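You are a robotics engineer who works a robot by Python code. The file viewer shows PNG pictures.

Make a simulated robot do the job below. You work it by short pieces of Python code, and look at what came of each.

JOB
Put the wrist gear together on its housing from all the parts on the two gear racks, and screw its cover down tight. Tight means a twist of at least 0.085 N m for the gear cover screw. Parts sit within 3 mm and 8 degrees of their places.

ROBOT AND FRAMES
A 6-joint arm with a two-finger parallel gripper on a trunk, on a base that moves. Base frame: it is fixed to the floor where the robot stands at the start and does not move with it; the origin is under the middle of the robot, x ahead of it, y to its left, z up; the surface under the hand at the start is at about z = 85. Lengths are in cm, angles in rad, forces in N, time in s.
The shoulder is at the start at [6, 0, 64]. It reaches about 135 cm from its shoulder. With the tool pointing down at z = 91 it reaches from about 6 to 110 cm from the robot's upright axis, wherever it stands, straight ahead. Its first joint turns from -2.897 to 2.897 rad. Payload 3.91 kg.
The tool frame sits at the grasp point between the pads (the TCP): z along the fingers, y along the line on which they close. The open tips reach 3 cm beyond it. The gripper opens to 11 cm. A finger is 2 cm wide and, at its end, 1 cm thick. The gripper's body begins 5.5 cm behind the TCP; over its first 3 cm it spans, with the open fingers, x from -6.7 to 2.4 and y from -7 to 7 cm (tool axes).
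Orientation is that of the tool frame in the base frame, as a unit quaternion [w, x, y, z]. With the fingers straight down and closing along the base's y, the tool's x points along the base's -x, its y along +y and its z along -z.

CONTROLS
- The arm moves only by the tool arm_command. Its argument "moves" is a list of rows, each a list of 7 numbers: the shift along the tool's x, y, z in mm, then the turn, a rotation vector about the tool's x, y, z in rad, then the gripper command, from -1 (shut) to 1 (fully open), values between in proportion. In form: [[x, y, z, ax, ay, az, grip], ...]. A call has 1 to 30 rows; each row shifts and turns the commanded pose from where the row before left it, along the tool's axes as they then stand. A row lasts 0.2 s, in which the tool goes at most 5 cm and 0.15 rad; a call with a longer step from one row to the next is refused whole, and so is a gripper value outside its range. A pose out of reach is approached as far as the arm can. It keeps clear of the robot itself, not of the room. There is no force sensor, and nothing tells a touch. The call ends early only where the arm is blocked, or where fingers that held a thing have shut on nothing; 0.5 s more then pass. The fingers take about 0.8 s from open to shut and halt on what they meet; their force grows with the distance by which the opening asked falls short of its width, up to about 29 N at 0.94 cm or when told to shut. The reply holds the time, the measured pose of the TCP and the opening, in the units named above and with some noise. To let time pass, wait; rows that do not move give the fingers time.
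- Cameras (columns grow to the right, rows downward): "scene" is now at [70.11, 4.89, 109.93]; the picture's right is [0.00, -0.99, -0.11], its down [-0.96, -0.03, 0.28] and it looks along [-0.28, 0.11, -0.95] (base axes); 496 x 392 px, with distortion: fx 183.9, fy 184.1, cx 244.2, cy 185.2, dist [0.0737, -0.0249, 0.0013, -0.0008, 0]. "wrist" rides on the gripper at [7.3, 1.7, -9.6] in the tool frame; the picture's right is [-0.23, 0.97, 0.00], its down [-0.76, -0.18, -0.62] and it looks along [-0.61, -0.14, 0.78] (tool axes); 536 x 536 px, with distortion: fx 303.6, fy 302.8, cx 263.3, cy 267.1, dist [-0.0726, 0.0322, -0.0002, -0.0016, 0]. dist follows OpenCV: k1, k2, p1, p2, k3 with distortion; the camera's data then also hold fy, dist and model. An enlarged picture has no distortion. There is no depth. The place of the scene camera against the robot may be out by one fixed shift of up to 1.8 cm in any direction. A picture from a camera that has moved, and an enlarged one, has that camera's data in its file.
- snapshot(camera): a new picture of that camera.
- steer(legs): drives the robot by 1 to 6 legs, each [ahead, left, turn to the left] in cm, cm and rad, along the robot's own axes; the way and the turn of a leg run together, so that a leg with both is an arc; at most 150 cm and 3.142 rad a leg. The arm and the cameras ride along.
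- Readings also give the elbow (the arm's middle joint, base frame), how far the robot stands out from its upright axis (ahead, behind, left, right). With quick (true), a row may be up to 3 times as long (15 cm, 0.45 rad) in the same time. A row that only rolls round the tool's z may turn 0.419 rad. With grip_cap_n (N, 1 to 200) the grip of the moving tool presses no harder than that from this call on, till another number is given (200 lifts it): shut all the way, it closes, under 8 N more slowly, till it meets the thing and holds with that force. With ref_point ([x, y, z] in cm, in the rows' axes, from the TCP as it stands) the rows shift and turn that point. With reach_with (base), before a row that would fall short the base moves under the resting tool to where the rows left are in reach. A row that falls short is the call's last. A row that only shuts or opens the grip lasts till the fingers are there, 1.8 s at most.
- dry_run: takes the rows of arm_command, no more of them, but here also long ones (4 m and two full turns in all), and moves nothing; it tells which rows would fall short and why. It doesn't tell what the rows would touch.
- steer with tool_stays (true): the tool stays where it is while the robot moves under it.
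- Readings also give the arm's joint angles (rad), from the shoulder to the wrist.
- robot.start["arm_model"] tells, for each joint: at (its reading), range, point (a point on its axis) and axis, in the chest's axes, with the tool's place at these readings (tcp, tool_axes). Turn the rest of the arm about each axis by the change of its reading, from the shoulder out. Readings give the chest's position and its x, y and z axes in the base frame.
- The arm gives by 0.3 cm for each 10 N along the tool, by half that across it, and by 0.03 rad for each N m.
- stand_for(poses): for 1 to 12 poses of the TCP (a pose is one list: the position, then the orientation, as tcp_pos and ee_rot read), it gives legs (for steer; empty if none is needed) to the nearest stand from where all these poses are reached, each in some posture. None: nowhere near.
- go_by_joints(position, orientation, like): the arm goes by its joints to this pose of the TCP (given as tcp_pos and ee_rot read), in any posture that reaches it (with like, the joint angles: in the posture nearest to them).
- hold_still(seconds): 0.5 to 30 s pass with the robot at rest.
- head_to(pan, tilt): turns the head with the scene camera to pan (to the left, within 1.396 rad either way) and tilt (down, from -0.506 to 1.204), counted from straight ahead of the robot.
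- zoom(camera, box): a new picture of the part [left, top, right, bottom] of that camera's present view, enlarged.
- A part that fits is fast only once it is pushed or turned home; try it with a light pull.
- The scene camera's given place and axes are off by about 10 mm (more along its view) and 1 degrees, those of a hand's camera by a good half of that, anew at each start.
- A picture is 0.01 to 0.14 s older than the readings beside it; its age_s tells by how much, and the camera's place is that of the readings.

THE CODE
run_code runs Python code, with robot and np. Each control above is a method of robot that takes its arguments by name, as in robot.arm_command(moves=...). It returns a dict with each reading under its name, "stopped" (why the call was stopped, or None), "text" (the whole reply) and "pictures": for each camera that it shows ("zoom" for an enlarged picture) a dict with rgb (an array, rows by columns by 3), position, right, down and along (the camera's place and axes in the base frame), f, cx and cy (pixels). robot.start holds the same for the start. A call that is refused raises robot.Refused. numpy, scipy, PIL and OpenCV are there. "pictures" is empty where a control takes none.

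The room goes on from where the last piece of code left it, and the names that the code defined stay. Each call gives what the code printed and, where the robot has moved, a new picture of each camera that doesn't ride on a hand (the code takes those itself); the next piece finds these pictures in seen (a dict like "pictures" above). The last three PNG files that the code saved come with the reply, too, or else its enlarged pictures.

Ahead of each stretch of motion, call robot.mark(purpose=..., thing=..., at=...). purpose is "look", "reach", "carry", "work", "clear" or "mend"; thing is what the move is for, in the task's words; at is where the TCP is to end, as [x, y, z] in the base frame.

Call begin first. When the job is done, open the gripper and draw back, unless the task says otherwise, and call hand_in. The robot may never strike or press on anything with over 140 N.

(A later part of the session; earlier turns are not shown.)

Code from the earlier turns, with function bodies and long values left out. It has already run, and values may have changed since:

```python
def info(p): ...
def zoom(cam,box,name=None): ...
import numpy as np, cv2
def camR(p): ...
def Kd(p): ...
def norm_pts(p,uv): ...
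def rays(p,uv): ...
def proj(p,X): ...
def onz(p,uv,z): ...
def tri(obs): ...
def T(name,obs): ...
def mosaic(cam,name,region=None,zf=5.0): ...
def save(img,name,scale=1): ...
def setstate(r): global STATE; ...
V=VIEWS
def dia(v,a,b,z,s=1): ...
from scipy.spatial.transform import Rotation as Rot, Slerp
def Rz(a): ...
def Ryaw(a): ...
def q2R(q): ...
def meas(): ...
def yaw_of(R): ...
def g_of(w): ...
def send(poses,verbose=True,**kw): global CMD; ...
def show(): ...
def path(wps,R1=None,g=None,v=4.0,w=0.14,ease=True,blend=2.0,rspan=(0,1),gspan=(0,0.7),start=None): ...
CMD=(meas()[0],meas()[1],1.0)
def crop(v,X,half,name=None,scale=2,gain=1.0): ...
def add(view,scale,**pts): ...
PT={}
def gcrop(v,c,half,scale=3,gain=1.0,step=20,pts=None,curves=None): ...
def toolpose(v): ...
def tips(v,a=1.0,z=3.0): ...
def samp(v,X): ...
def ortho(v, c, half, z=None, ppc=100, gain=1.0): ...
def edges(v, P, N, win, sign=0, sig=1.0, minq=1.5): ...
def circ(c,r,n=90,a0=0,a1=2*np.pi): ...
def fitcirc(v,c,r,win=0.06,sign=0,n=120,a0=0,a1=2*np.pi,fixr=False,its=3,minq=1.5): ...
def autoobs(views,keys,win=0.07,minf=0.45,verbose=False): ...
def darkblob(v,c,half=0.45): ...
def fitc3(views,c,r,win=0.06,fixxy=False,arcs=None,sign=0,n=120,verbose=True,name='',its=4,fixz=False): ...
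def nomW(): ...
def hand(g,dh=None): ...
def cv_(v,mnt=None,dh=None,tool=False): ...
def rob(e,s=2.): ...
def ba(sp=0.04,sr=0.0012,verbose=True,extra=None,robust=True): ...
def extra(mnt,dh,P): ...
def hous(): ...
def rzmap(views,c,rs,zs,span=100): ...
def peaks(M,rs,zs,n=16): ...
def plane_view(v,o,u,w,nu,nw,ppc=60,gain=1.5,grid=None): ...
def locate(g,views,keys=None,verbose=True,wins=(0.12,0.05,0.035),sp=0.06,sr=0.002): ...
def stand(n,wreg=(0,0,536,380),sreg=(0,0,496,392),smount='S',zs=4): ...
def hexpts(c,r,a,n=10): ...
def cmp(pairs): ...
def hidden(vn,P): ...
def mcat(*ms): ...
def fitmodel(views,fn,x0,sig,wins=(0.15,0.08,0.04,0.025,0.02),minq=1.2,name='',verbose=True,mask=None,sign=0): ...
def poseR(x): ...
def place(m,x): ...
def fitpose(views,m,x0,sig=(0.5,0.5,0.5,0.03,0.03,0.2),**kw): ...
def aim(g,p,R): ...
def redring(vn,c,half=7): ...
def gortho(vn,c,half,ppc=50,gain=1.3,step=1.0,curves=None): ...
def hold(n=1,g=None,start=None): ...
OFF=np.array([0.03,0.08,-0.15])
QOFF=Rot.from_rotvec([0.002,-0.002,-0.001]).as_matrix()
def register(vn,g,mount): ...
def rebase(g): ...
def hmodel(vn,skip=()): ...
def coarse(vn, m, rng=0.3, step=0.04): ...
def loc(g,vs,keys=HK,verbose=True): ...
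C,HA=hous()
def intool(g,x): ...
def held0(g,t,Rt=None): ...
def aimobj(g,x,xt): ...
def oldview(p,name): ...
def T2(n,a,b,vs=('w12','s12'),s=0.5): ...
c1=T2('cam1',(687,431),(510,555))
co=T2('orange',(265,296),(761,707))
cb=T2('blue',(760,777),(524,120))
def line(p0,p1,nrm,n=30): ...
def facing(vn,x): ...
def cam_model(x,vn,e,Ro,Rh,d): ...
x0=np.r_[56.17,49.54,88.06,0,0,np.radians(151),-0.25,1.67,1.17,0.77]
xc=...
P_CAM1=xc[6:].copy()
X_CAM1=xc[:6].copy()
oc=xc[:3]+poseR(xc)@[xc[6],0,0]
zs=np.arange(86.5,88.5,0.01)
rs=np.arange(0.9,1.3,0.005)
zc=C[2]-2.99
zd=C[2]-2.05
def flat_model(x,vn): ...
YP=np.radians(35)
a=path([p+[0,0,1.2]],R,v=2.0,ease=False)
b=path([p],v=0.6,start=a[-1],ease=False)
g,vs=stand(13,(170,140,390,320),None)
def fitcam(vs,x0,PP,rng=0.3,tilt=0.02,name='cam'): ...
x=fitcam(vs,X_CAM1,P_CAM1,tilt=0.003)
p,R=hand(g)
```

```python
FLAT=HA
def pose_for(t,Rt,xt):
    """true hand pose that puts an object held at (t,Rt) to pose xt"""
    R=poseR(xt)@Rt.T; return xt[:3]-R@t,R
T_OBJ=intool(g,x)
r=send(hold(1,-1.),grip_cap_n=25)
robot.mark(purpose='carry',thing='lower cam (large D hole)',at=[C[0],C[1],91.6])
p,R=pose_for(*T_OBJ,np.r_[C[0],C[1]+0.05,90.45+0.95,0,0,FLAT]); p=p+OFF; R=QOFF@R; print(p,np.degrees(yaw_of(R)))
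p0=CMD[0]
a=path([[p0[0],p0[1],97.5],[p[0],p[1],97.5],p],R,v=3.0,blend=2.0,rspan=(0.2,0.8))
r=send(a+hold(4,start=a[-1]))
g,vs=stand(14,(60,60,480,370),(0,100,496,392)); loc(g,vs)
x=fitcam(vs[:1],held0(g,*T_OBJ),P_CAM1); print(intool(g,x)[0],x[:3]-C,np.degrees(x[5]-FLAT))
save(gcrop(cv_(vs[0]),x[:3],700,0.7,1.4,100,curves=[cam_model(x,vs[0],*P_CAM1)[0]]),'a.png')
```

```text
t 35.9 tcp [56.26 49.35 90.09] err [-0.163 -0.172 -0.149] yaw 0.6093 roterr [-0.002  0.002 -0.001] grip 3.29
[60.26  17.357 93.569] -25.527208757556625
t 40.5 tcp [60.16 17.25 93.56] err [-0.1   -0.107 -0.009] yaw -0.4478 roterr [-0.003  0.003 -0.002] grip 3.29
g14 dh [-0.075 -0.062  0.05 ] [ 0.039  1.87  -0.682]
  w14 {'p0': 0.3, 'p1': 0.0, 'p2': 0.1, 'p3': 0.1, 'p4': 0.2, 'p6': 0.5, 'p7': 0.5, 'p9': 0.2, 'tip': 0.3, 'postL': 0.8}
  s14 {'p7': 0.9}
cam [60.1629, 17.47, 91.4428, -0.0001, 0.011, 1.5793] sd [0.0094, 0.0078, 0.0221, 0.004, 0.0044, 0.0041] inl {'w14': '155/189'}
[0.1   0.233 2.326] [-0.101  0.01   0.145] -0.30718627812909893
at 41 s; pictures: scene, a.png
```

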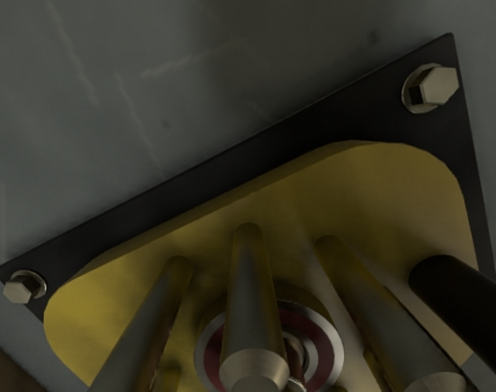

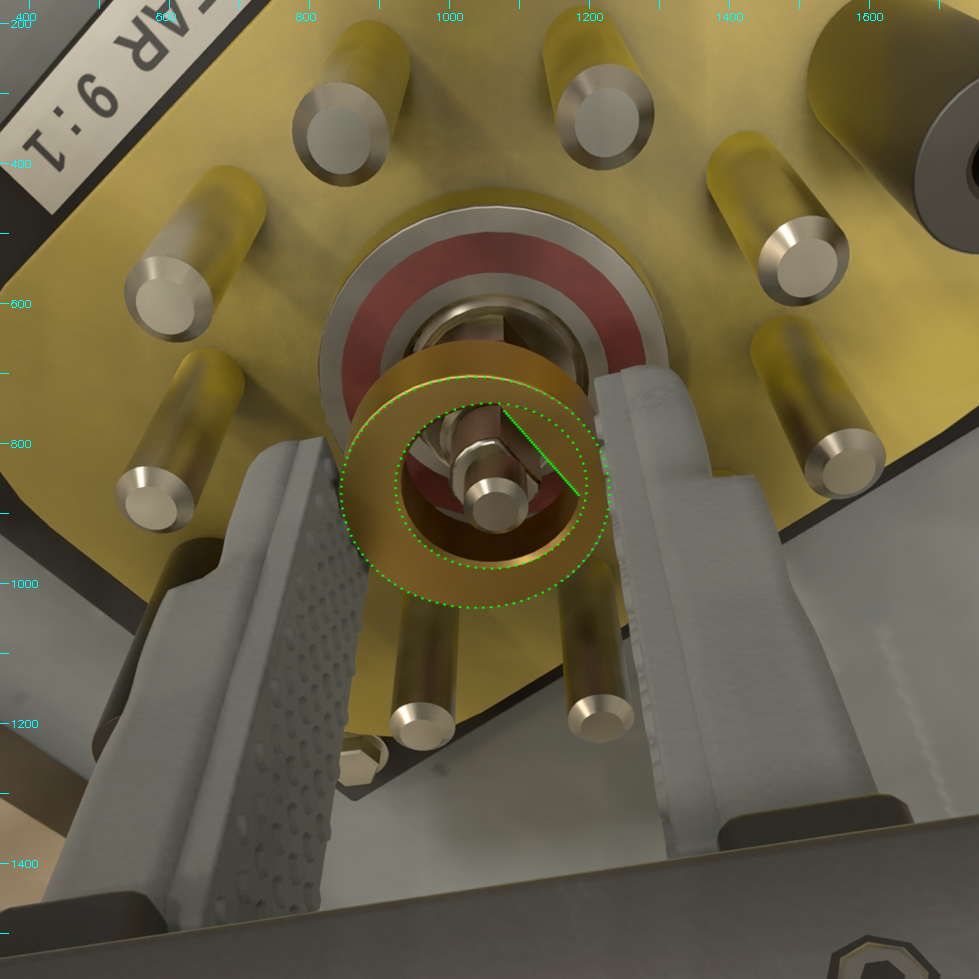

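```python
def step(g,x,xt,v=0.6,via=None,nh=4,keeptilt=True,**kw):
    xt=np.array(xt,float)
    if keeptilt: xt[3:5]=x[3:5]
    p,R=aimobj(g,x,xt); w=[p] if via is None else [np.r_[p[:2],p[2]+via],p]
    a=path(w,R,v=v,blend=0.2,rspan=(0,0.5)); return send(a+hold(nh,start=a[-1]),**kw)
x=fitcam(vs[:1],held0(g,*T_OBJ),P_CAM1,tilt=0.002); print(x[:3]-C)
r=step(g,x,np.r_[C[0],C[1]+0.03,89.42+0.95,0,0,FLAT],via=0.8)
g,vs=stand(15,(80,90,470,370),None); loc(g,vs)
x=fitcam(vs[:1],held0(g,*T_OBJ),P_CAM1,tilt=0.003); print(intool(g,x)[0],x[:3]-C,np.degrees(x[5]-FLAT))
save(gcrop(cv_(vs[0]),x[:3],300,1.2,1.4,100),'a.png')
```

```text
cam [60.1738, 17.4617, 91.4174, -0.0002, 0.0026, 1.5819] sd [0.0059, 0.0048, 0.0131, 0.0018, 0.0018, 0.004] inl {'w14': '154/188'}
[-0.09   0.001  0.12 ]
t 42.0 tcp [60.31 17.3  92.67] err [-0.041 -0.086  0.149] yaw -0.4478 roterr [-0.004  0.005 -0.005] grip 3.29
g15 dh [-0.091 -0.115  0.041] [-0.03   2.103 -3.844]
  w15 {'p0': 0.1, 'p1': 0.2, 'p2': 0.1, 'p3': 0.1, 'p4': 0.2, 'p6': 0.1, 'p7': 0.1, 'p9': 0.2, 'tip': 0.2, 'postL': 0.3}
cam [60.2465, 17.4374, 90.3587, -0.0011, 0.0039, 1.5803] sd [0.0069, 0.0057, 0.0153, 0.0025, 0.0026, 0.0056] inl {'w15': '125/189'}
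[0.088 0.229 2.354] [-0.017 -0.023 -0.939] -0.24756088209345065
at 42 s; pictures: scene, a.png
```

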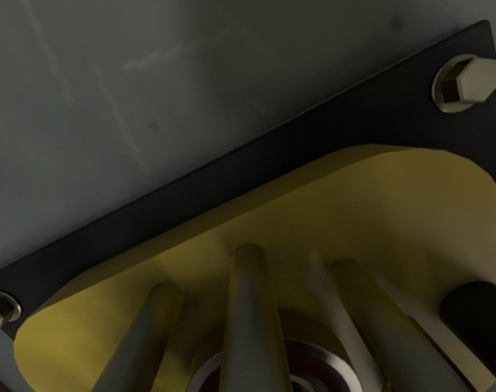

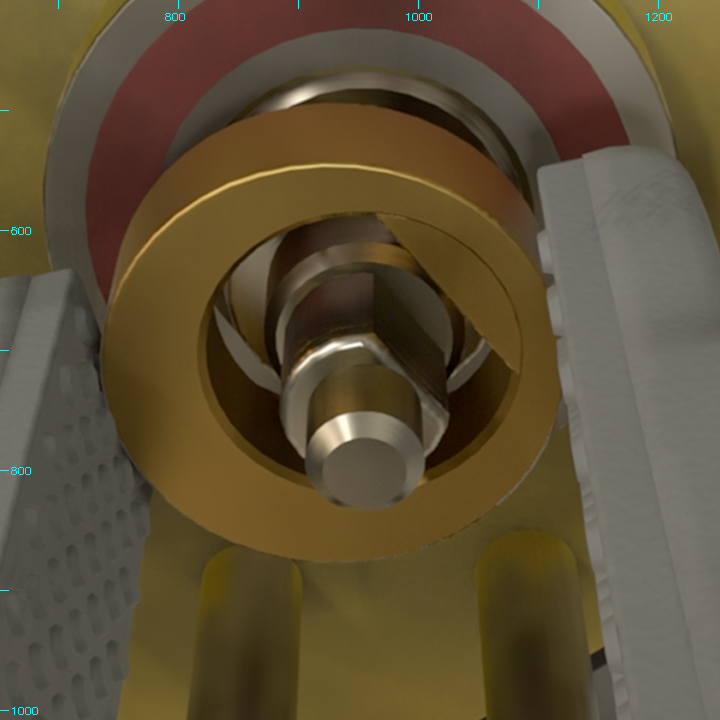

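```python
r=step(g,x,np.r_[C[0],C[1]+0.01,89.25-0.15,0,0,FLAT],via=1.1,v=0.35,nh=3)
g,vs=stand(16,(80,90,470,370),None); loc(g,vs)
x=fitcam(vs[:1],held0(g,*T_OBJ),P_CAM1,tilt=0.01); print(intool(g,x)[0],x[:3]-C,np.degrees(x[5]-FLAT))
save(gcrop(cv_(vs[0]),x[:3],300,1.2,1.4,100),'a.png')
```

```text
t 43.7 tcp [60.32 17.33 91.48] err [-0.049 -0.088  0.218] yaw -0.4376 roterr [-0.003  0.003  0.001] grip 3.29
g16 dh [-0.041 -0.142  0.199] [1.294 1.557 1.246]
  w16 {'p0': 0.1, 'p1': 0.2, 'p2': 0.2, 'p3': 0.1, 'p4': 0.3, 'p6': 0.2, 'p7': 0.1, 'p9': 0.2, 'tip': 1.7, 'postL': 0.3}
cam [60.2755, 17.4661, 89.3082, 0.0055, -0.0038, 1.5891] sd [0.009, 0.0068, 0.02, 0.0037, 0.0045, 0.0048] inl {'w16': '133/189'}
[0.131 0.231 2.304] [ 0.012  0.006 -1.99 ] 0.2581137298080068
at 44 s; pictures: scene, a.png
```

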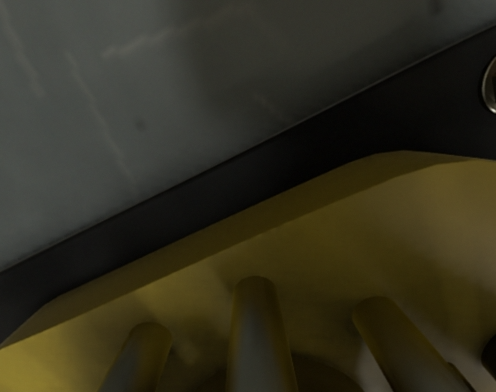

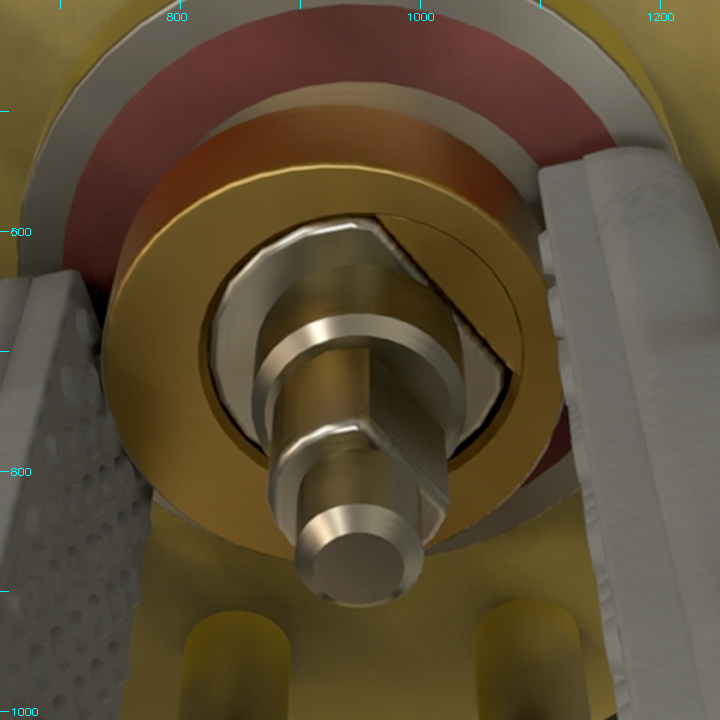

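```python
def disc_local(PP,ph,n=270):
    r0,a1,a2,a3,Rh,rh,rb=PP[:7]
    t=np.linspace(0,2*np.pi,n,endpoint=False); rr=r0+a1*np.cos(9*t)+a2*np.cos(18*t)+a3*np.cos(27*t); dr=-9*a1*np.sin(9*t)-18*a2*np.sin(18*t)-27*a3*np.sin(27*t)
    er=np.c_[np.cos(t),np.sin(t),0*t]; et=np.c_[-np.sin(t),np.cos(t),0*t]; N=er*rr[:,None]-et*dr[:,None]; N/=np.linalg.norm(N,axis=1,keepdims=True)
    return er*rr[:,None],N
def disc_model(x,vn,PP,ph):
    r0,a1,a2,a3,Rh,rh,rb,cw,cd=PP; o=poseR(x).T@(cv_(vn)['position']-x[:3]); ms=[disc_local(PP,ph)]
    for c,r,n in [([Rh*np.cos(ph+k*2*np.pi/9),Rh*np.sin(ph+k*2*np.pi/9),0],rh,14) for k in range(9)]+[([0,0,0],rb,36)]:
        a=np.arctan2(o[1]-c[1],o[0]-c[0])
        ms.append(circ(c,r+cw,2*n)); ms.append(circ([c[0],c[1],-cd],r,n,a+np.pi-1.6,a+np.pi+1.6))
    return place(mcat(*ms),x)
v12=['w12','s12']
P0=[3.82,0.23,-0.03,0.0,2.68,0.575,1.71,0.07,0.1]
sg=[.5,.5,.5,.003,.003,.2]+[.1]*7+[.02,.03]
xB=fitmodel(v12,lambda x,vn:disc_model(x[:6],vn,x[6:],0),np.r_[66.1,56.05,89.08,0,0,np.radians(180.5),P0],sg,wins=(0.06,0.04,0.025,0.02),name='blue'); print(np.degrees(xB[5]))
P0=xB[6:].copy(); P0[6]=1.52
xO=fitmodel(v12,lambda x,vn:disc_model(x[:6],vn,x[6:],np.pi/9),np.r_[56.8,39.51,89.08,0,0,np.radians(-3),P0],sg,wins=(0.06,0.04,0.025,0.02),name='orange'); print(np.degrees(xO[5]))
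c2=onz(cv_('s12'),np.array((825,321))*2,88.08)[0]; cs=onz(cv_('w12'),np.array((220,610))*2,87.9)[0]; print(c2,cs)
xc2=fitmodel(['s12'],lambda x,vn:cam_model(x[:6],vn,*x[6:]),np.r_[c2,0,0,np.radians(235),0.25,1.48,0.68,0.43],[.5,.5,.001,.001,.001,.2,.1,.1,.1,.1],wins=(0.08,0.05,0.035,0.02),name='cam2'); print(np.degrees(xc2[5]))
save(np.hstack([gcrop(cv_('w12'),xB[:3],280,1.3,1.4,100,curves=[disc_model(xB[:6],'w12',xB[6:],0)[0]]),gcrop(cv_('s12'),xc2[:3],140,2.6,1.4,100,curves=[cam_model(xc2[:6],'s12',*xc2[6:])[0]])]),'a.png')
save(gcrop(cv_('w12'),xO[:3],500,1.0,1.4,100,curves=[disc_model(xO[:6],'w12',xO[6:],np.pi/9)[0]]),'b.png')
```

```text
blue [66.0995, 56.0459, 89.1402, 0.0003, -0.0036, 3.137, 3.8153, 0.2475, -0.0245, -0.0047, 2.6798, 0.5779, 1.7095, 0.0704, 0.0815] sd [0.0014, 0.0009, 0.0024, 0.0006, 0.0007, 0.0003, 0.0017, 0.0017, 0.0017, 0.0017, 0.0012, 0.0015, 0.0017, 0.0017, 0.0035] inl {'w12': '412/550', 's12': '483/756'}
179.7393734991776
orange [56.7767, 39.54, 89.0782, 0.0017, -0.0042, -0.0573, 3.8294, 0.2552, -0.0267, -0.007, 2.682, 0.5746, 1.5083, 0.0745, 0.0687] sd [0.0006, 0.0008, 0.0008, 0.0003, 0.0003, 0.0003, 0.0011, 0.0013, 0.0014, 0.0014, 0.0008, 0.0012, 0.0014, 0.0013, 0.0015] inl {'w12': '655/756', 's12': '504/756'}
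-3.2849988929621596
[67.135 46.936 88.08 ] [66.771 38.271 87.9  ]
cam2 [67.1293, 46.9491, 88.08, 0.0003, -0.0002, 4.1192, 0.2478, 1.4782, 0.66, 0.4442] sd [0.0027, 0.0024, 0.001, 0.0009, 0.001, 0.0075, 0.0035, 0.0018, 0.0022, 0.0032] inl {'s12': '158/210'}
236.0126820664742
at 44 s; pictures: a.png, b.png
```

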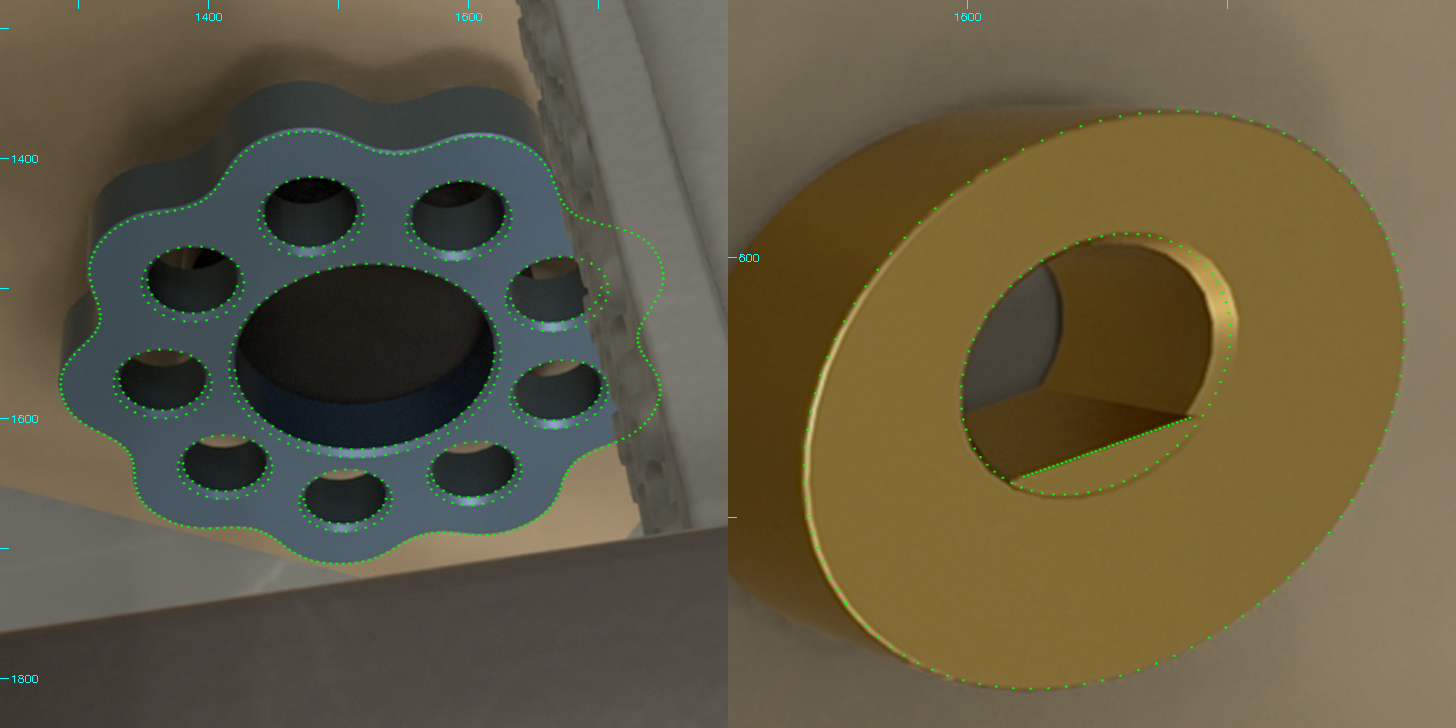

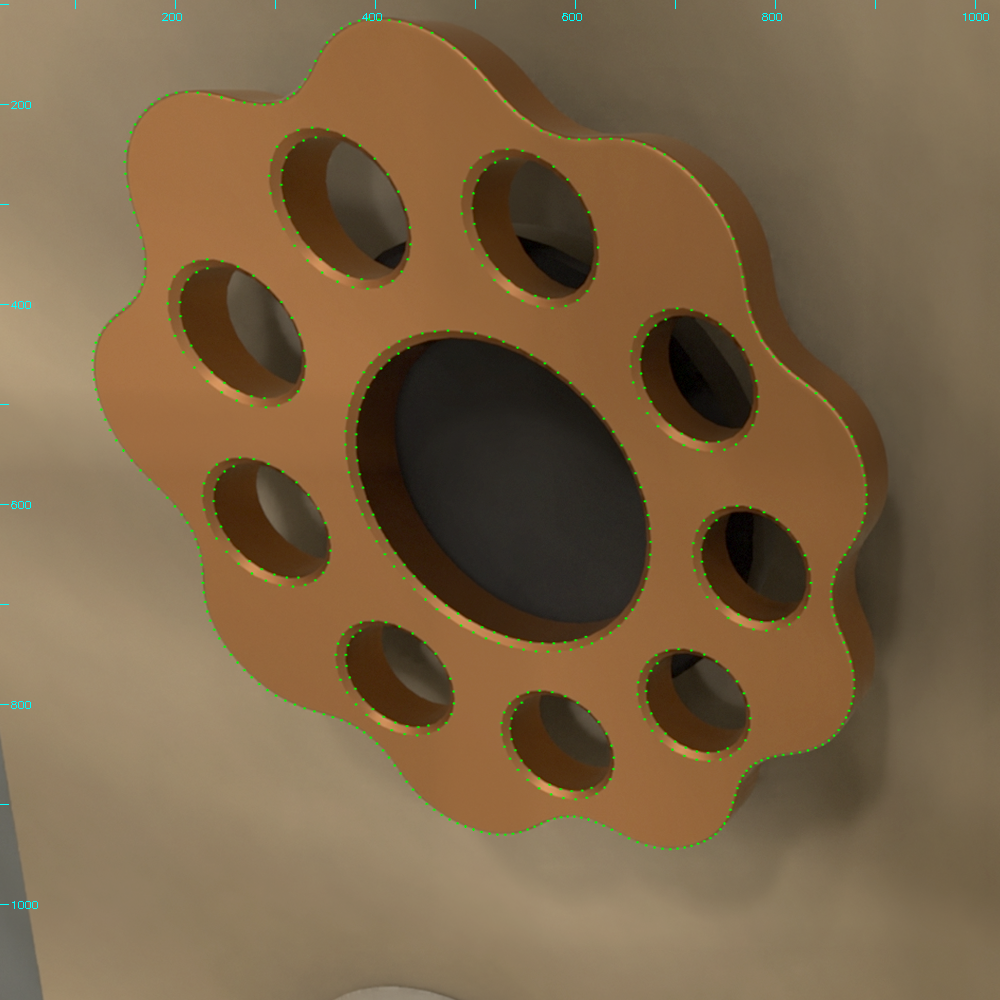

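```python
P_BLUE=xO[6:].copy(); P_BLUE[6]=1.707; P_OR=xO[6:].copy(); X_BLUE=xB[:6].copy(); X_OR=xO[:6].copy(); P_CAM2=np.array([0.25,1.468,0.68,0.44]); X_CAM2=xc2[:6].copy()
robot.mark(purpose='clear',thing='lower cam (large D hole)',at=[C[0],C[1],96])
p0,R_,_=CMD
a=[(p0+[0,0,0.12],R_,g_of(3.85))]*3
r=send(a,verbose=False)
YP=X_BLUE[5]-np.radians(190)
robot.mark(purpose='reach',thing='blue disc',at=[X_BLUE[0],X_BLUE[1],91.7])
QL=Rot.from_rotvec([0,-0.003,0]).as_matrix()@QOFF
a=path([[p0[0],p0[1],97.5],np.r_[X_BLUE[:2],97.0]+OFF,np.r_[X_BLUE[:2],94.2]+OFF],QL@Ryaw(YP),g_of(9.3),v=3.0,blend=2.0,rspan=(0.2,0.85),gspan=(0.25,0.7))
r=send(a+hold(3,start=a[-1]))
g,vs=stand(17,(100,80,440,360),None)
def fitdisc(vs,x0,PP,ph,rng=0.4,tilt=0.03,name='disc',mask=None):
    x0=np.array(x0,float); x0[:3]+=coarse(vs[0],disc_model(x0,vs[0],PP,ph),rng,0.04)
    return fitmodel(vs,lambda x,vn:disc_model(x,vn,PP,ph),x0,[.5,.5,.5,tilt,tilt,.2],wins=(0.1,0.06,0.04,0.025,0.02),name=name,mask=mask)
x=fitdisc(vs,X_BLUE,P_BLUE,0); print(intool(g,x)[0],np.degrees(x[5]))
save(gcrop(cv_(vs[0]),x[:3],700,0.7,1.4,100,curves=[disc_model(x,vs[0],P_BLUE,0)[0]]),'a.png')
```

```text
t 49.4 tcp [65.88 56.   94.08] err [-0.25  -0.126  0.03 ] yaw -0.1782 roterr [-0.001 -0.001  0.002] grip 9.27
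disc [66.1754, 56.0509, 88.9441, -0.0014, 0.0036, 3.1364] sd [0.0019, 0.0011, 0.0044, 0.001, 0.001, 0.0004] inl {'w17': '634/756'}
[-0.058  0.016  5.256] 179.70000800454278
at 49 s; pictures: scene, a.png
```

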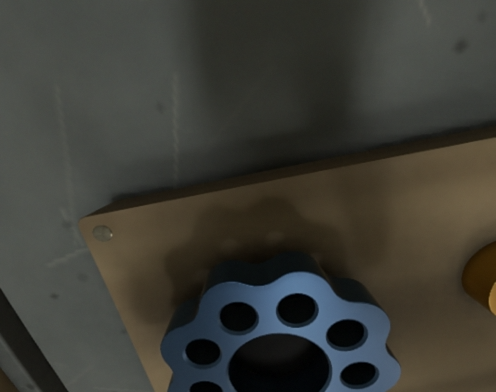

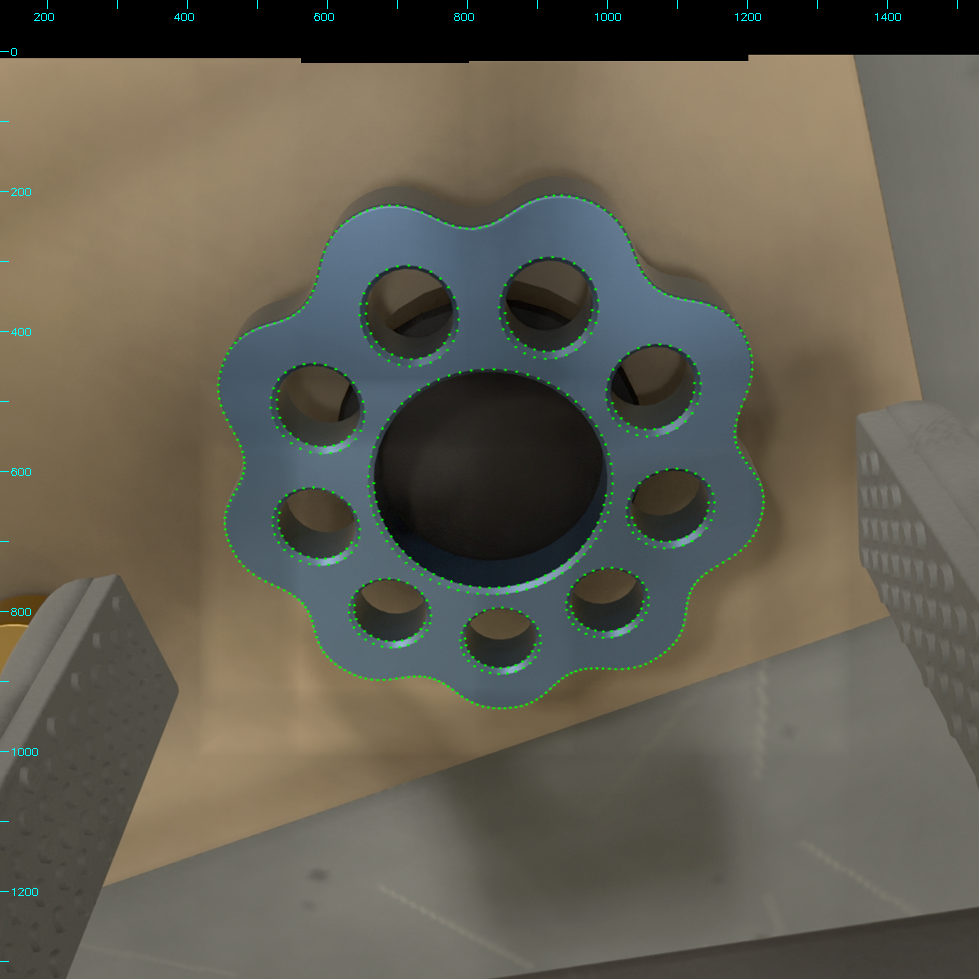

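```python
def grasp_cmd(g,x,t,yawrel):
    """command that puts object pose x at tool position t, hand yaw = object yaw + yawrel"""
    R=poseR(x)@Ryaw(yawrel); return aim(g,x[:3]-R@np.array(t,float),R)
p,R=grasp_cmd(g,x,[0,0.087,3.02-0.40],-np.radians(190))
a=path([p+[0,0,1.0],p],R,v=0.9,rspan=(0,0.5),blend=0.3); r=send(a+hold(3,start=a[-1]))
g,vs=stand(18,(130,130,420,360),None)
x=fitdisc(vs,x,P_BLUE,0); T_OBJ=intool(g,x); print(T_OBJ[0],np.degrees(x[5]-yaw_of(hand(g)[1])),T_OBJ[1][:,2])
save(gcrop(cv_(vs[0]),x[:3],700,0.6,1.4,100),'a.png')
```

```text
t 50.9 tcp [65.98 55.99 91.42] err [-0.219 -0.059  0.006] yaw -0.1762 roterr [0.002 0.002 0.005] grip 9.27
disc [66.1791, 56.1189, 88.9813, -0.0039, 0.0012, 3.1353] sd [0.0018, 0.0011, 0.0036, 0.0008, 0.0009, 0.0004] inl {'w18': '621/756'}
[0.009 0.154 2.583] 189.94020209624097 [ 0.003  0.002 -1.   ]
at 51 s; pictures: scene, a.png
```

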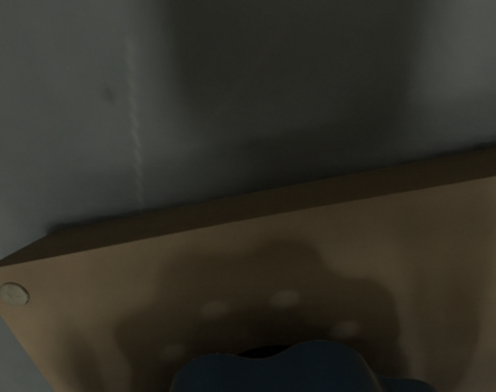

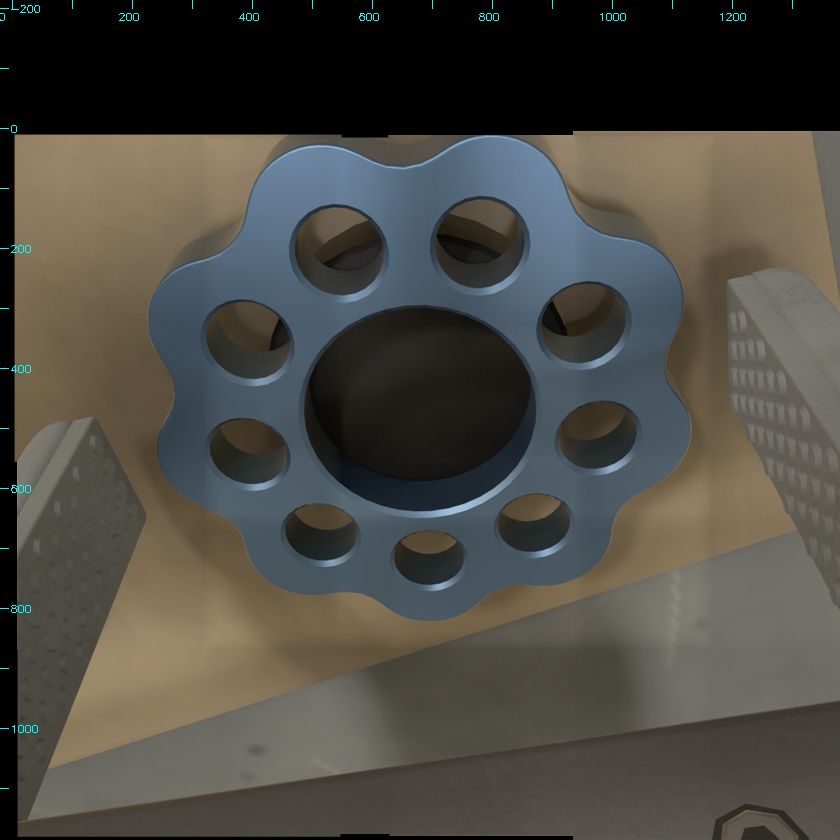

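```python
r=send(hold(1,-1.),grip_cap_n=25)
T_OBJ=(np.array([0.0,0.087,T_OBJ[0][2]]),T_OBJ[1])
U=np.array([np.cos(FLAT),np.sin(FLAT),0]); CB=C-0.25*U; YBL=FLAT+np.radians(80)
robot.mark(purpose='carry',thing='blue disc',at=[CB[0],CB[1],94.4])
p,R=pose_for(*T_OBJ,np.r_[CB[:2],92.6,0,0,YBL]); p=p+OFF+[0.07,0.05,-0.03]; R=QOFF@R; print(p,np.degrees(yaw_of(R)))
p0=CMD[0]
a=path([[p0[0],p0[1],97.5],[p[0],p[1],97.5],p],R,v=3.0,blend=1.5,rspan=(0.2,0.8))
r=send(a+hold(4,start=a[-1]))
g,vs=stand(19,(60,60,480,370),(0,100,496,392)); loc(g,vs)
x=fitdisc(vs[:1],held0(g,*T_OBJ),P_BLUE,0); print(intool(g,x)[0],x[:3]-CB,np.degrees(x[5]-YBL))
save(gcrop(cv_(vs[0]),x[:3],800,0.6,1.4,100,curves=[disc_model(x,vs[0],P_BLUE,0)[0]]),'a.png'); save(V[vs[1]]['rgb'],'b.png',0.5)
```

```text
t 52.3 tcp [66.26 55.98 91.5 ] err [ 0.061 -0.069  0.086] yaw -0.1762 roterr [-0.     0.004  0.005] grip 7.95
[60.344 17.251 95.003] -19.20393024853613
t 57.4 tcp [60.29 16.99 94.99] err [-0.054 -0.261 -0.013] yaw -0.3296 roterr [-0.003 -0.     0.006] grip 7.95
g19 dh [-0.027 -0.133 -0.003] [ 0.285 -0.279  5.077]
  w19 {'p0': 0.5, 'p1': 0.2, 'p2': 0.0, 'p3': 0.2, 'p4': 0.4, 'p8': 0.4, 'tip': 0.5, 'postL': 0.9}
  s19 {'p6': 1.5, 'p7': 0.8, 'p8': 0.5}
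disc [60.3199, 17.1323, 92.5494, 0.0003, -0.002, 2.9863] sd [0.0018, 0.0013, 0.0037, 0.0008, 0.0009, 0.0004] inl {'w19': '595/742'}
[-0.008  0.094  2.601] [ 0.053 -0.078  1.252] 0.3099221988858378
at 57 s; pictures: scene, a.png, b.png
```

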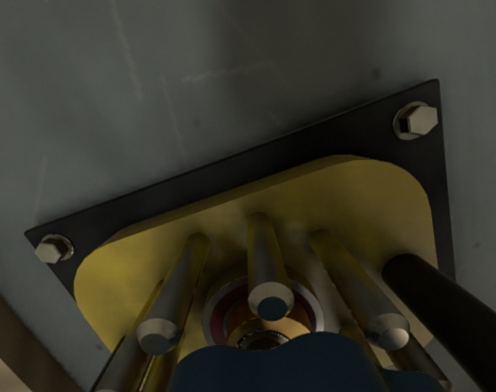

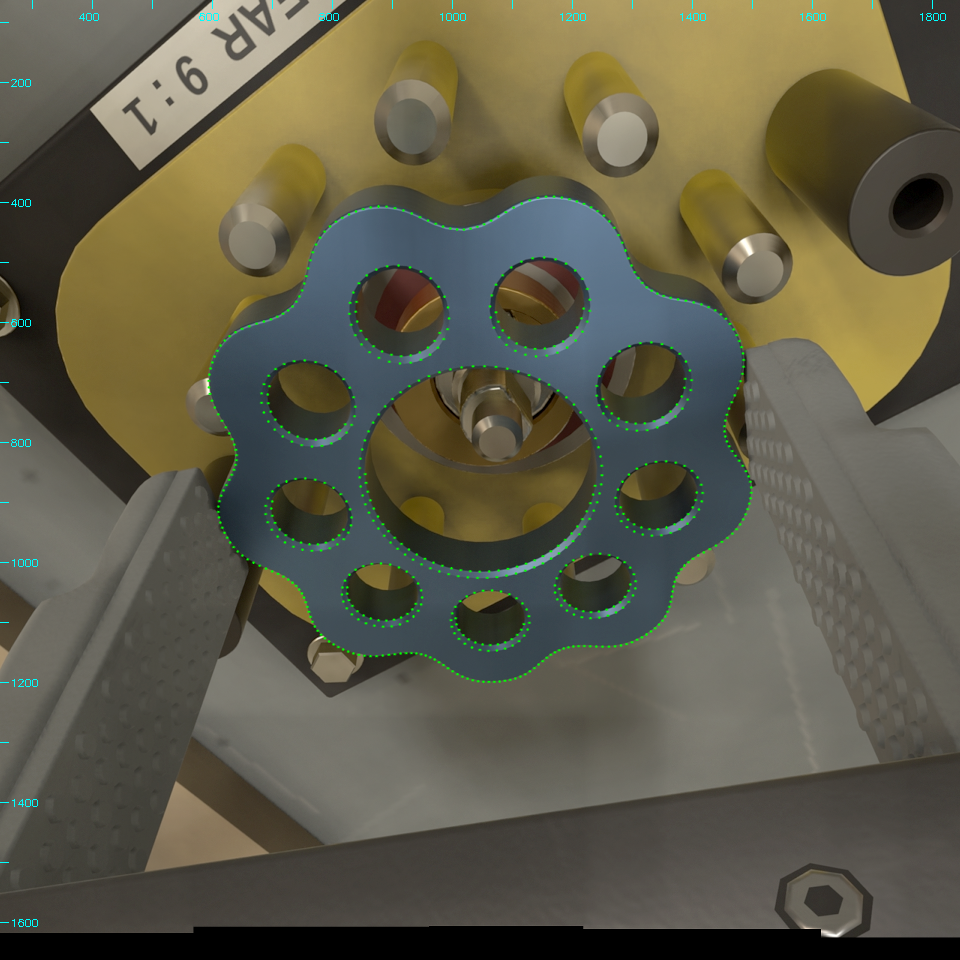

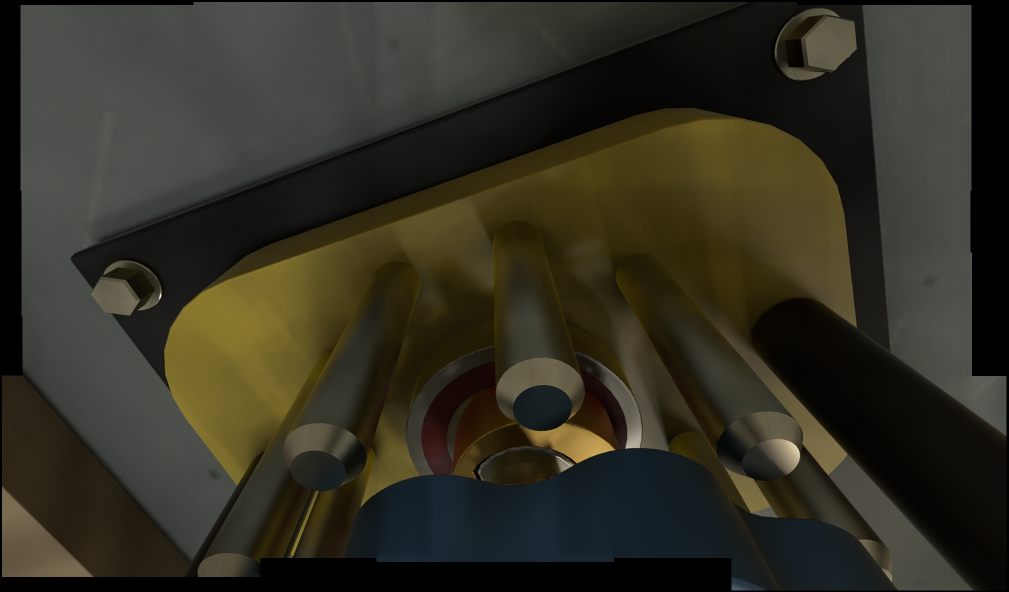

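```python
def pinclear(x,PP):
    P,_=place(disc_local(PP,0,2000),x); return np.array([np.linalg.norm(P[:,:2]-PT['p%d'%i][:2],axis=1).min()-0.497 for i in range(10)])
xt=np.r_[CB[:2],91.78,0,0,YBL]; print(pinclear(xt,P_BLUE))
r=step(g,x,xt+[0,0.02,0,0,0,0],via=0.65,v=0.3)
g,vs=stand(20,(60,70,480,370),None); loc(g,vs)
x=fitdisc(vs[:1],held0(g,*T_OBJ),P_BLUE,0); print(intool(g,x)[0],x[:3]-CB,np.degrees(x[5]-YBL),pinclear(x,P_BLUE))
save(gcrop(cv_(vs[0]),x[:3],800,0.6,1.4,100),'a.png')
```

```text
[0.073 0.066 0.068 0.073 0.065 0.071 0.065 0.073 0.069 0.066]
t 59.1 tcp [60.17 17.09 94.36] err [-0.12  -0.259  0.127] yaw -0.3375 roterr [-0.005 -0.     0.003] grip 7.95
g20 dh [-0.08  -0.131  0.042] [ 0.066 -0.499  2.24 ]
  w20 {'p0': 0.1, 'p1': 0.2, 'p2': 0.1, 'p3': 0.1, 'p4': 0.3, 'p5': 0.3, 'p6': 0.6, 'p7': 0.3, 'p8': 0.2, 'tip': 0.2, 'postL': 0.3}
disc [60.2183, 17.2312, 91.8221, 0.0038, 0.0093, 2.9784] sd [0.0018, 0.0014, 0.0038, 0.0008, 0.0009, 0.0004] inl {'w20': '590/742'}
[-0.012  0.094  2.603] [-0.049  0.021  0.524] -0.14376185989820142 [0.053 0.025 0.014 0.016 0.025 0.076 0.123 0.12  0.094 0.068]
at 59 s; pictures: scene, a.png
```

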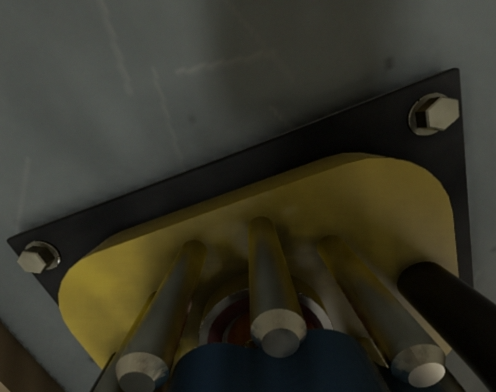

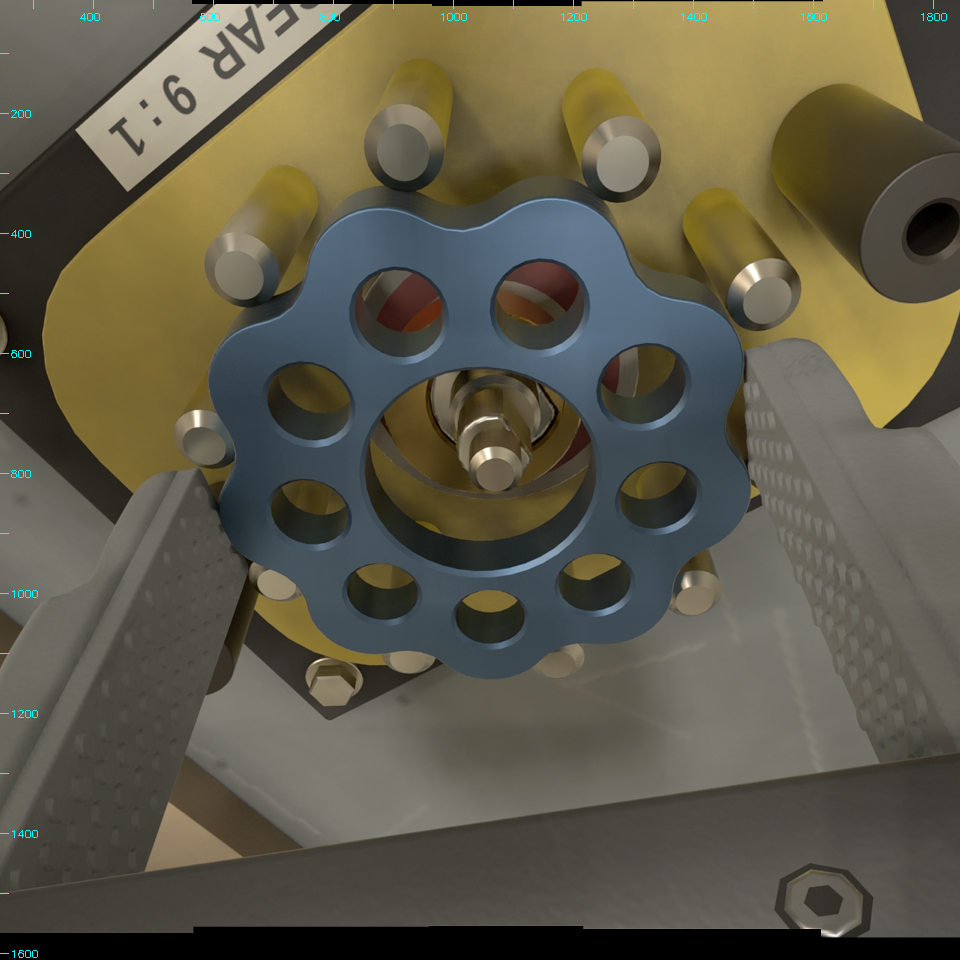

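```python
p=CMD[0]+[0.05,-0.01,-0.04]
r=send([(p,CMD[1],CMD[2])]*3,verbose=False)
robot.mark(purpose='clear',thing='blue disc',at=[CB[0],CB[1],94.4])
r=send(hold(4,g_of(8.6)))
g,vs=stand(21,(60,60,480,370),None); loc(g,vs)
x=fitdisc(vs[:1],np.r_[CB[:2],89.29,0,0,YBL],P_BLUE,0); print(x[:3]-CB,np.degrees(x[5]-YBL),pinclear(x,P_BLUE))
save(gcrop(cv_(vs[0]),x[:3],700,0.7,1.4,100),'a.png')
```

```text
t 61.4 tcp [60.23 17.28 94.2 ] err [-0.11  -0.059  0.007] yaw -0.3375 roterr [0.003 0.001 0.003] grip 8.58
g21 dh [-0.051 -0.024 -0.032] [6.259 0.027 1.351]
  w21 {'p0': 0.1, 'p1': 0.2, 'p2': 0.0, 'p3': 0.1, 'p4': 0.1, 'p5': 0.3, 'p6': 0.3, 'p7': 0.1, 'p8': 0.1, 'p9': 0.2, 'tip': 0.2, 'postL': 0.2}
disc [60.2576, 17.2573, 89.3083, -0.0001, 0.0008, 2.9647] sd [0.0017, 0.0013, 0.0043, 0.0009, 0.001, 0.0004] inl {'w21': '612/756'}
[-0.009  0.047 -1.99 ] -0.9309346602965068 [0.027 0.008 0.003 0.019 0.043 0.093 0.124 0.104 0.071 0.04 ]
at 61 s; pictures: scene, a.png
```

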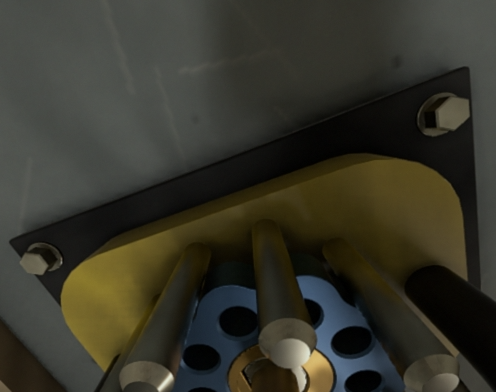

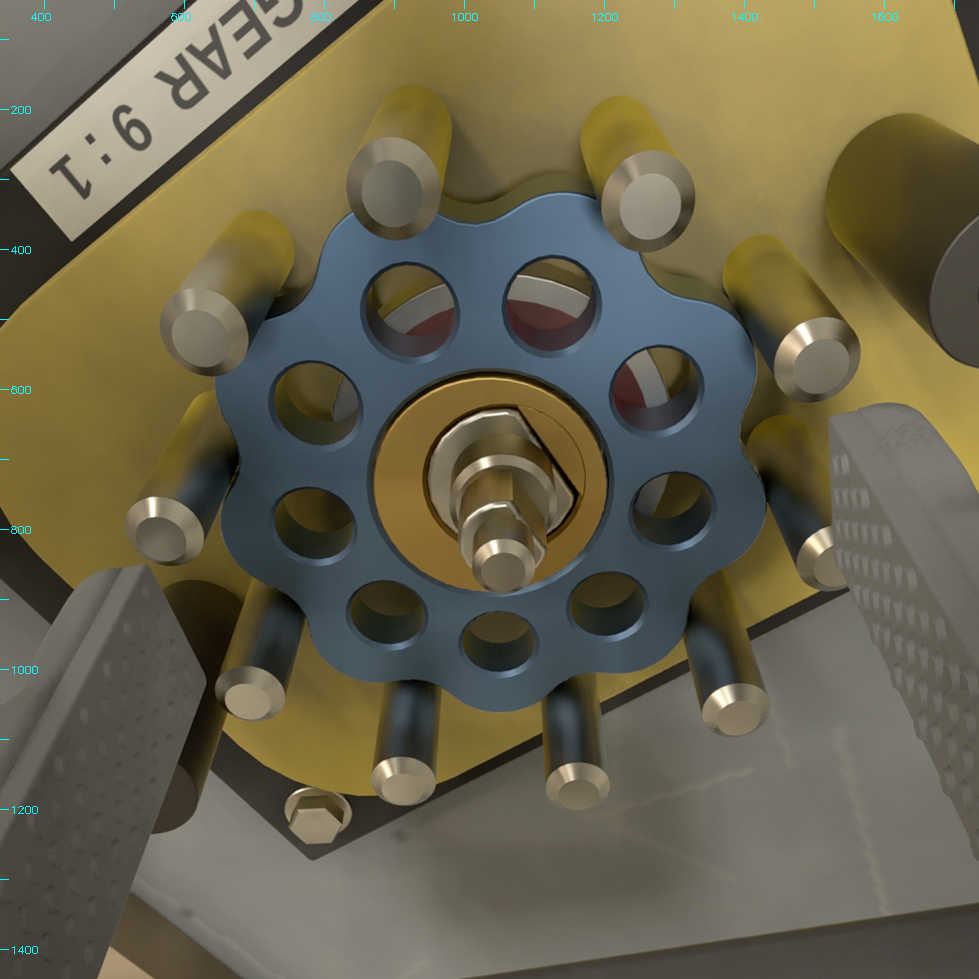

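```python
X_BLUE_IN=x.copy()
def ring_model(x,vn,Ro,ri,cw=0.07,cd=0.075):
    a=facing(vn,x)
    return place(mcat(circ([0,0,0],Ro,120),circ([0,0,0],ri+cw,60),circ([0,0,-cd],ri,30,a+np.pi-1.6,a+np.pi+1.6)),x)
c=onz(cv_('w1'),np.array((1343,362))*2,87.75)[0]
xs=fitmodel(['w1','s1','sM'],lambda x,vn:ring_model(x[:6],vn,*x[6:]),np.r_[c,0,0,0,1.97,0.78],[.5,.5,.5,.001,.001,.001,.2,.2],wins=(0.1,0.06,0.03,0.02),name='spacer')
P_SP=xs[6:].copy(); X_SP=xs[:6].copy()
robot.mark(purpose='reach',thing='white spacer',at=[X_SP[0],X_SP[1],90.3])
p0=CMD[0]; p=np.r_[X_SP[:2],X_SP[2]+3.02-0.52]+OFF+[0.08,0.08,0]
a=path([[p0[0],p0[1],96.8],[p[0],p[1],96.3],p+[0,0,1.2]],QOFF@Ryaw(np.radians(-10)),g_of(5.3),v=3.0,blend=2.0,gspan=(0.25,0.7)); b=path([p],v=0.6,start=a[-1],ease=False)
r=send(a+b+hold(3,start=b[-1]))
g,vs=stand(22,(170,140,390,330),None)
def fitring(vs,x0,PP,rng=0.4,tilt=0.004,name='ring'):
    x0=np.array(x0,float); x0[:3]+=coarse(vs[0],ring_model(x0,vs[0],*PP),rng,0.04)
    return fitmodel(vs,lambda x,vn:ring_model(x,vn,*PP),x0,[.5,.5,.5,tilt,tilt,.001],wins=(0.08,0.04,0.025,0.02),name=name)
x=fitring(vs,X_SP,P_SP); T_OBJ=intool(g,x); print(T_OBJ[0])
save(gcrop(cv_(vs[0]),x[:3],450,0.9,1.2,100,curves=[ring_model(x,vs[0],*P_SP)[0]]),'a.png')
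```

```text
spacer [66.715, 38.0196, 87.7077, 0.0006, -0.0006, -0.0, 1.9737, 0.7743] sd [0.001, 0.003, 0.0026, 0.0008, 0.0007, 0.001, 0.0012, 0.0015] inl {'w1': '137/210', 's1': '131/210', 'sM': '104/210'}
t 65.1 tcp [66.73 38.33 89.95] err [-0.095  0.15  -0.108] yaw -0.1782 roterr [-0.005 -0.004 -0.003] grip 5.34
ring [66.8643, 38.0676, 87.8023, 0.0023, 0.0015, -0.0] sd [0.0065, 0.0037, 0.0124, 0.0023, 0.0025, 0.001] inl {'w22': '170/210'}
[-0.074 -0.02   2.405]
at 65 s; pictures: scene, a.png
```

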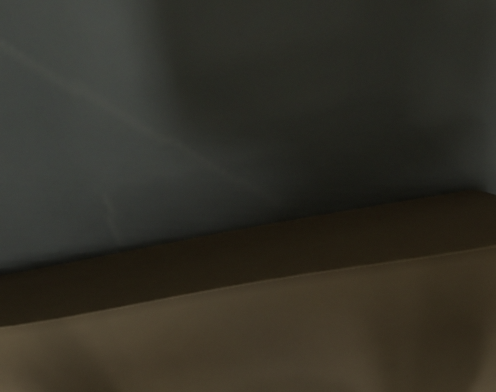

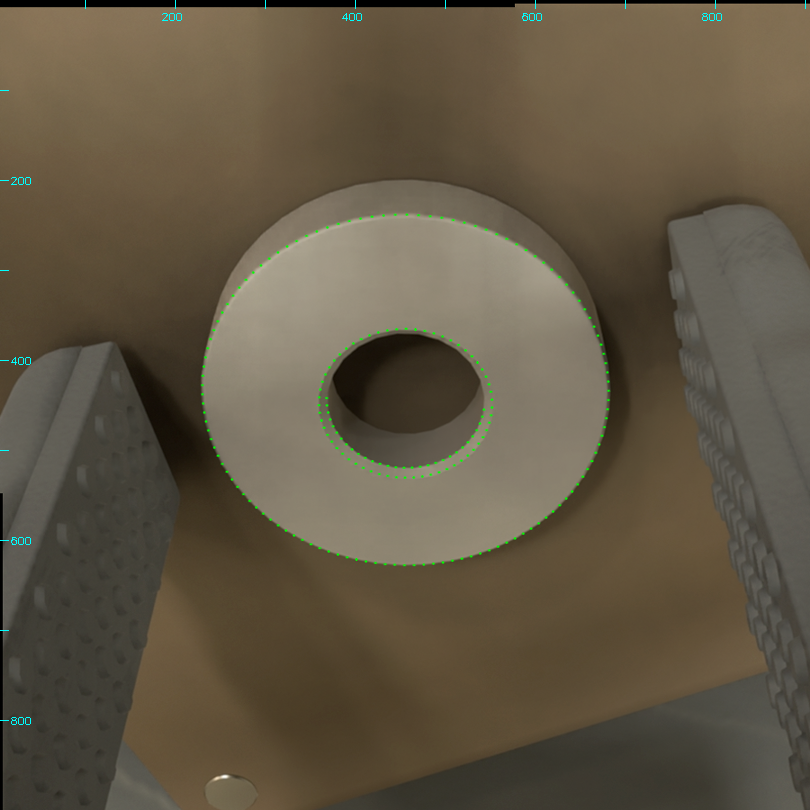

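```python
r=send(hold(1,-1.),grip_cap_n=22)
T_OBJ=(np.array([T_OBJ[0][0],0,T_OBJ[0][2]]),T_OBJ[1])
robot.mark(purpose='carry',thing='white spacer',at=[C[0],C[1],92.5])
YS=np.radians(30)
p,R=pose_for(*T_OBJ,np.r_[C[:2],91.35+0.79,0,0,YS]); p=p+OFF+[0.05,0.09,-0.02]; R=QOFF@R; print(p,np.degrees(yaw_of(R)))
p0=CMD[0]
a=path([[p0[0],p0[1],97.2],[p[0],p[1],97.2],p],R,v=3.0,blend=1.5,rspan=(0.2,0.8))
r=send(a+hold(4,start=a[-1]))
g,vs=stand(23,(70,60,470,370),None); loc(g,vs)
x=fitring(vs[:1],held0(g,*T_OBJ),P_SP); print(intool(g,x)[0],x[:3]-C)
save(gcrop(cv_(vs[0]),x[:3],600,0.7,1.2,100,curves=[ring_model(x,vs[0],*P_SP)[0]]),'a.png')
```

```text
t 66.1 tcp [66.68 38.33 89.97] err [-0.145  0.15  -0.088] yaw -0.1782 roterr [-0.005 -0.004 -0.003] grip 3.86
[60.268 17.608 94.375] 19.94250684799217
t 69.8 tcp [60.12 17.67 94.3 ] err [-0.148  0.062 -0.075] yaw 0.3458 roterr [-0.002  0.    -0.002] grip 3.86
g23 dh [-0.108  0.047  0.006] [ 1.098  2.734 -2.587]
  w23 {'p1': 0.1, 'p2': 0.1, 'p3': 0.0, 'p4': 0.0, 'p5': 0.1, 'p7': 0.2, 'p8': 0.3, 'tip': 0.1, 'postL': 0.2, 'postR': 0.2}
ring [60.206, 17.6138, 92.1331, 0.001, 0.0037, 0.521] sd [0.0082, 0.0018, 0.0143, 0.0025, 0.0026, 0.001] inl {'w23': '144/185'}
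[-0.085  0.011  2.398] [-0.058  0.153  0.835]
at 70 s; pictures: scene, a.png
```

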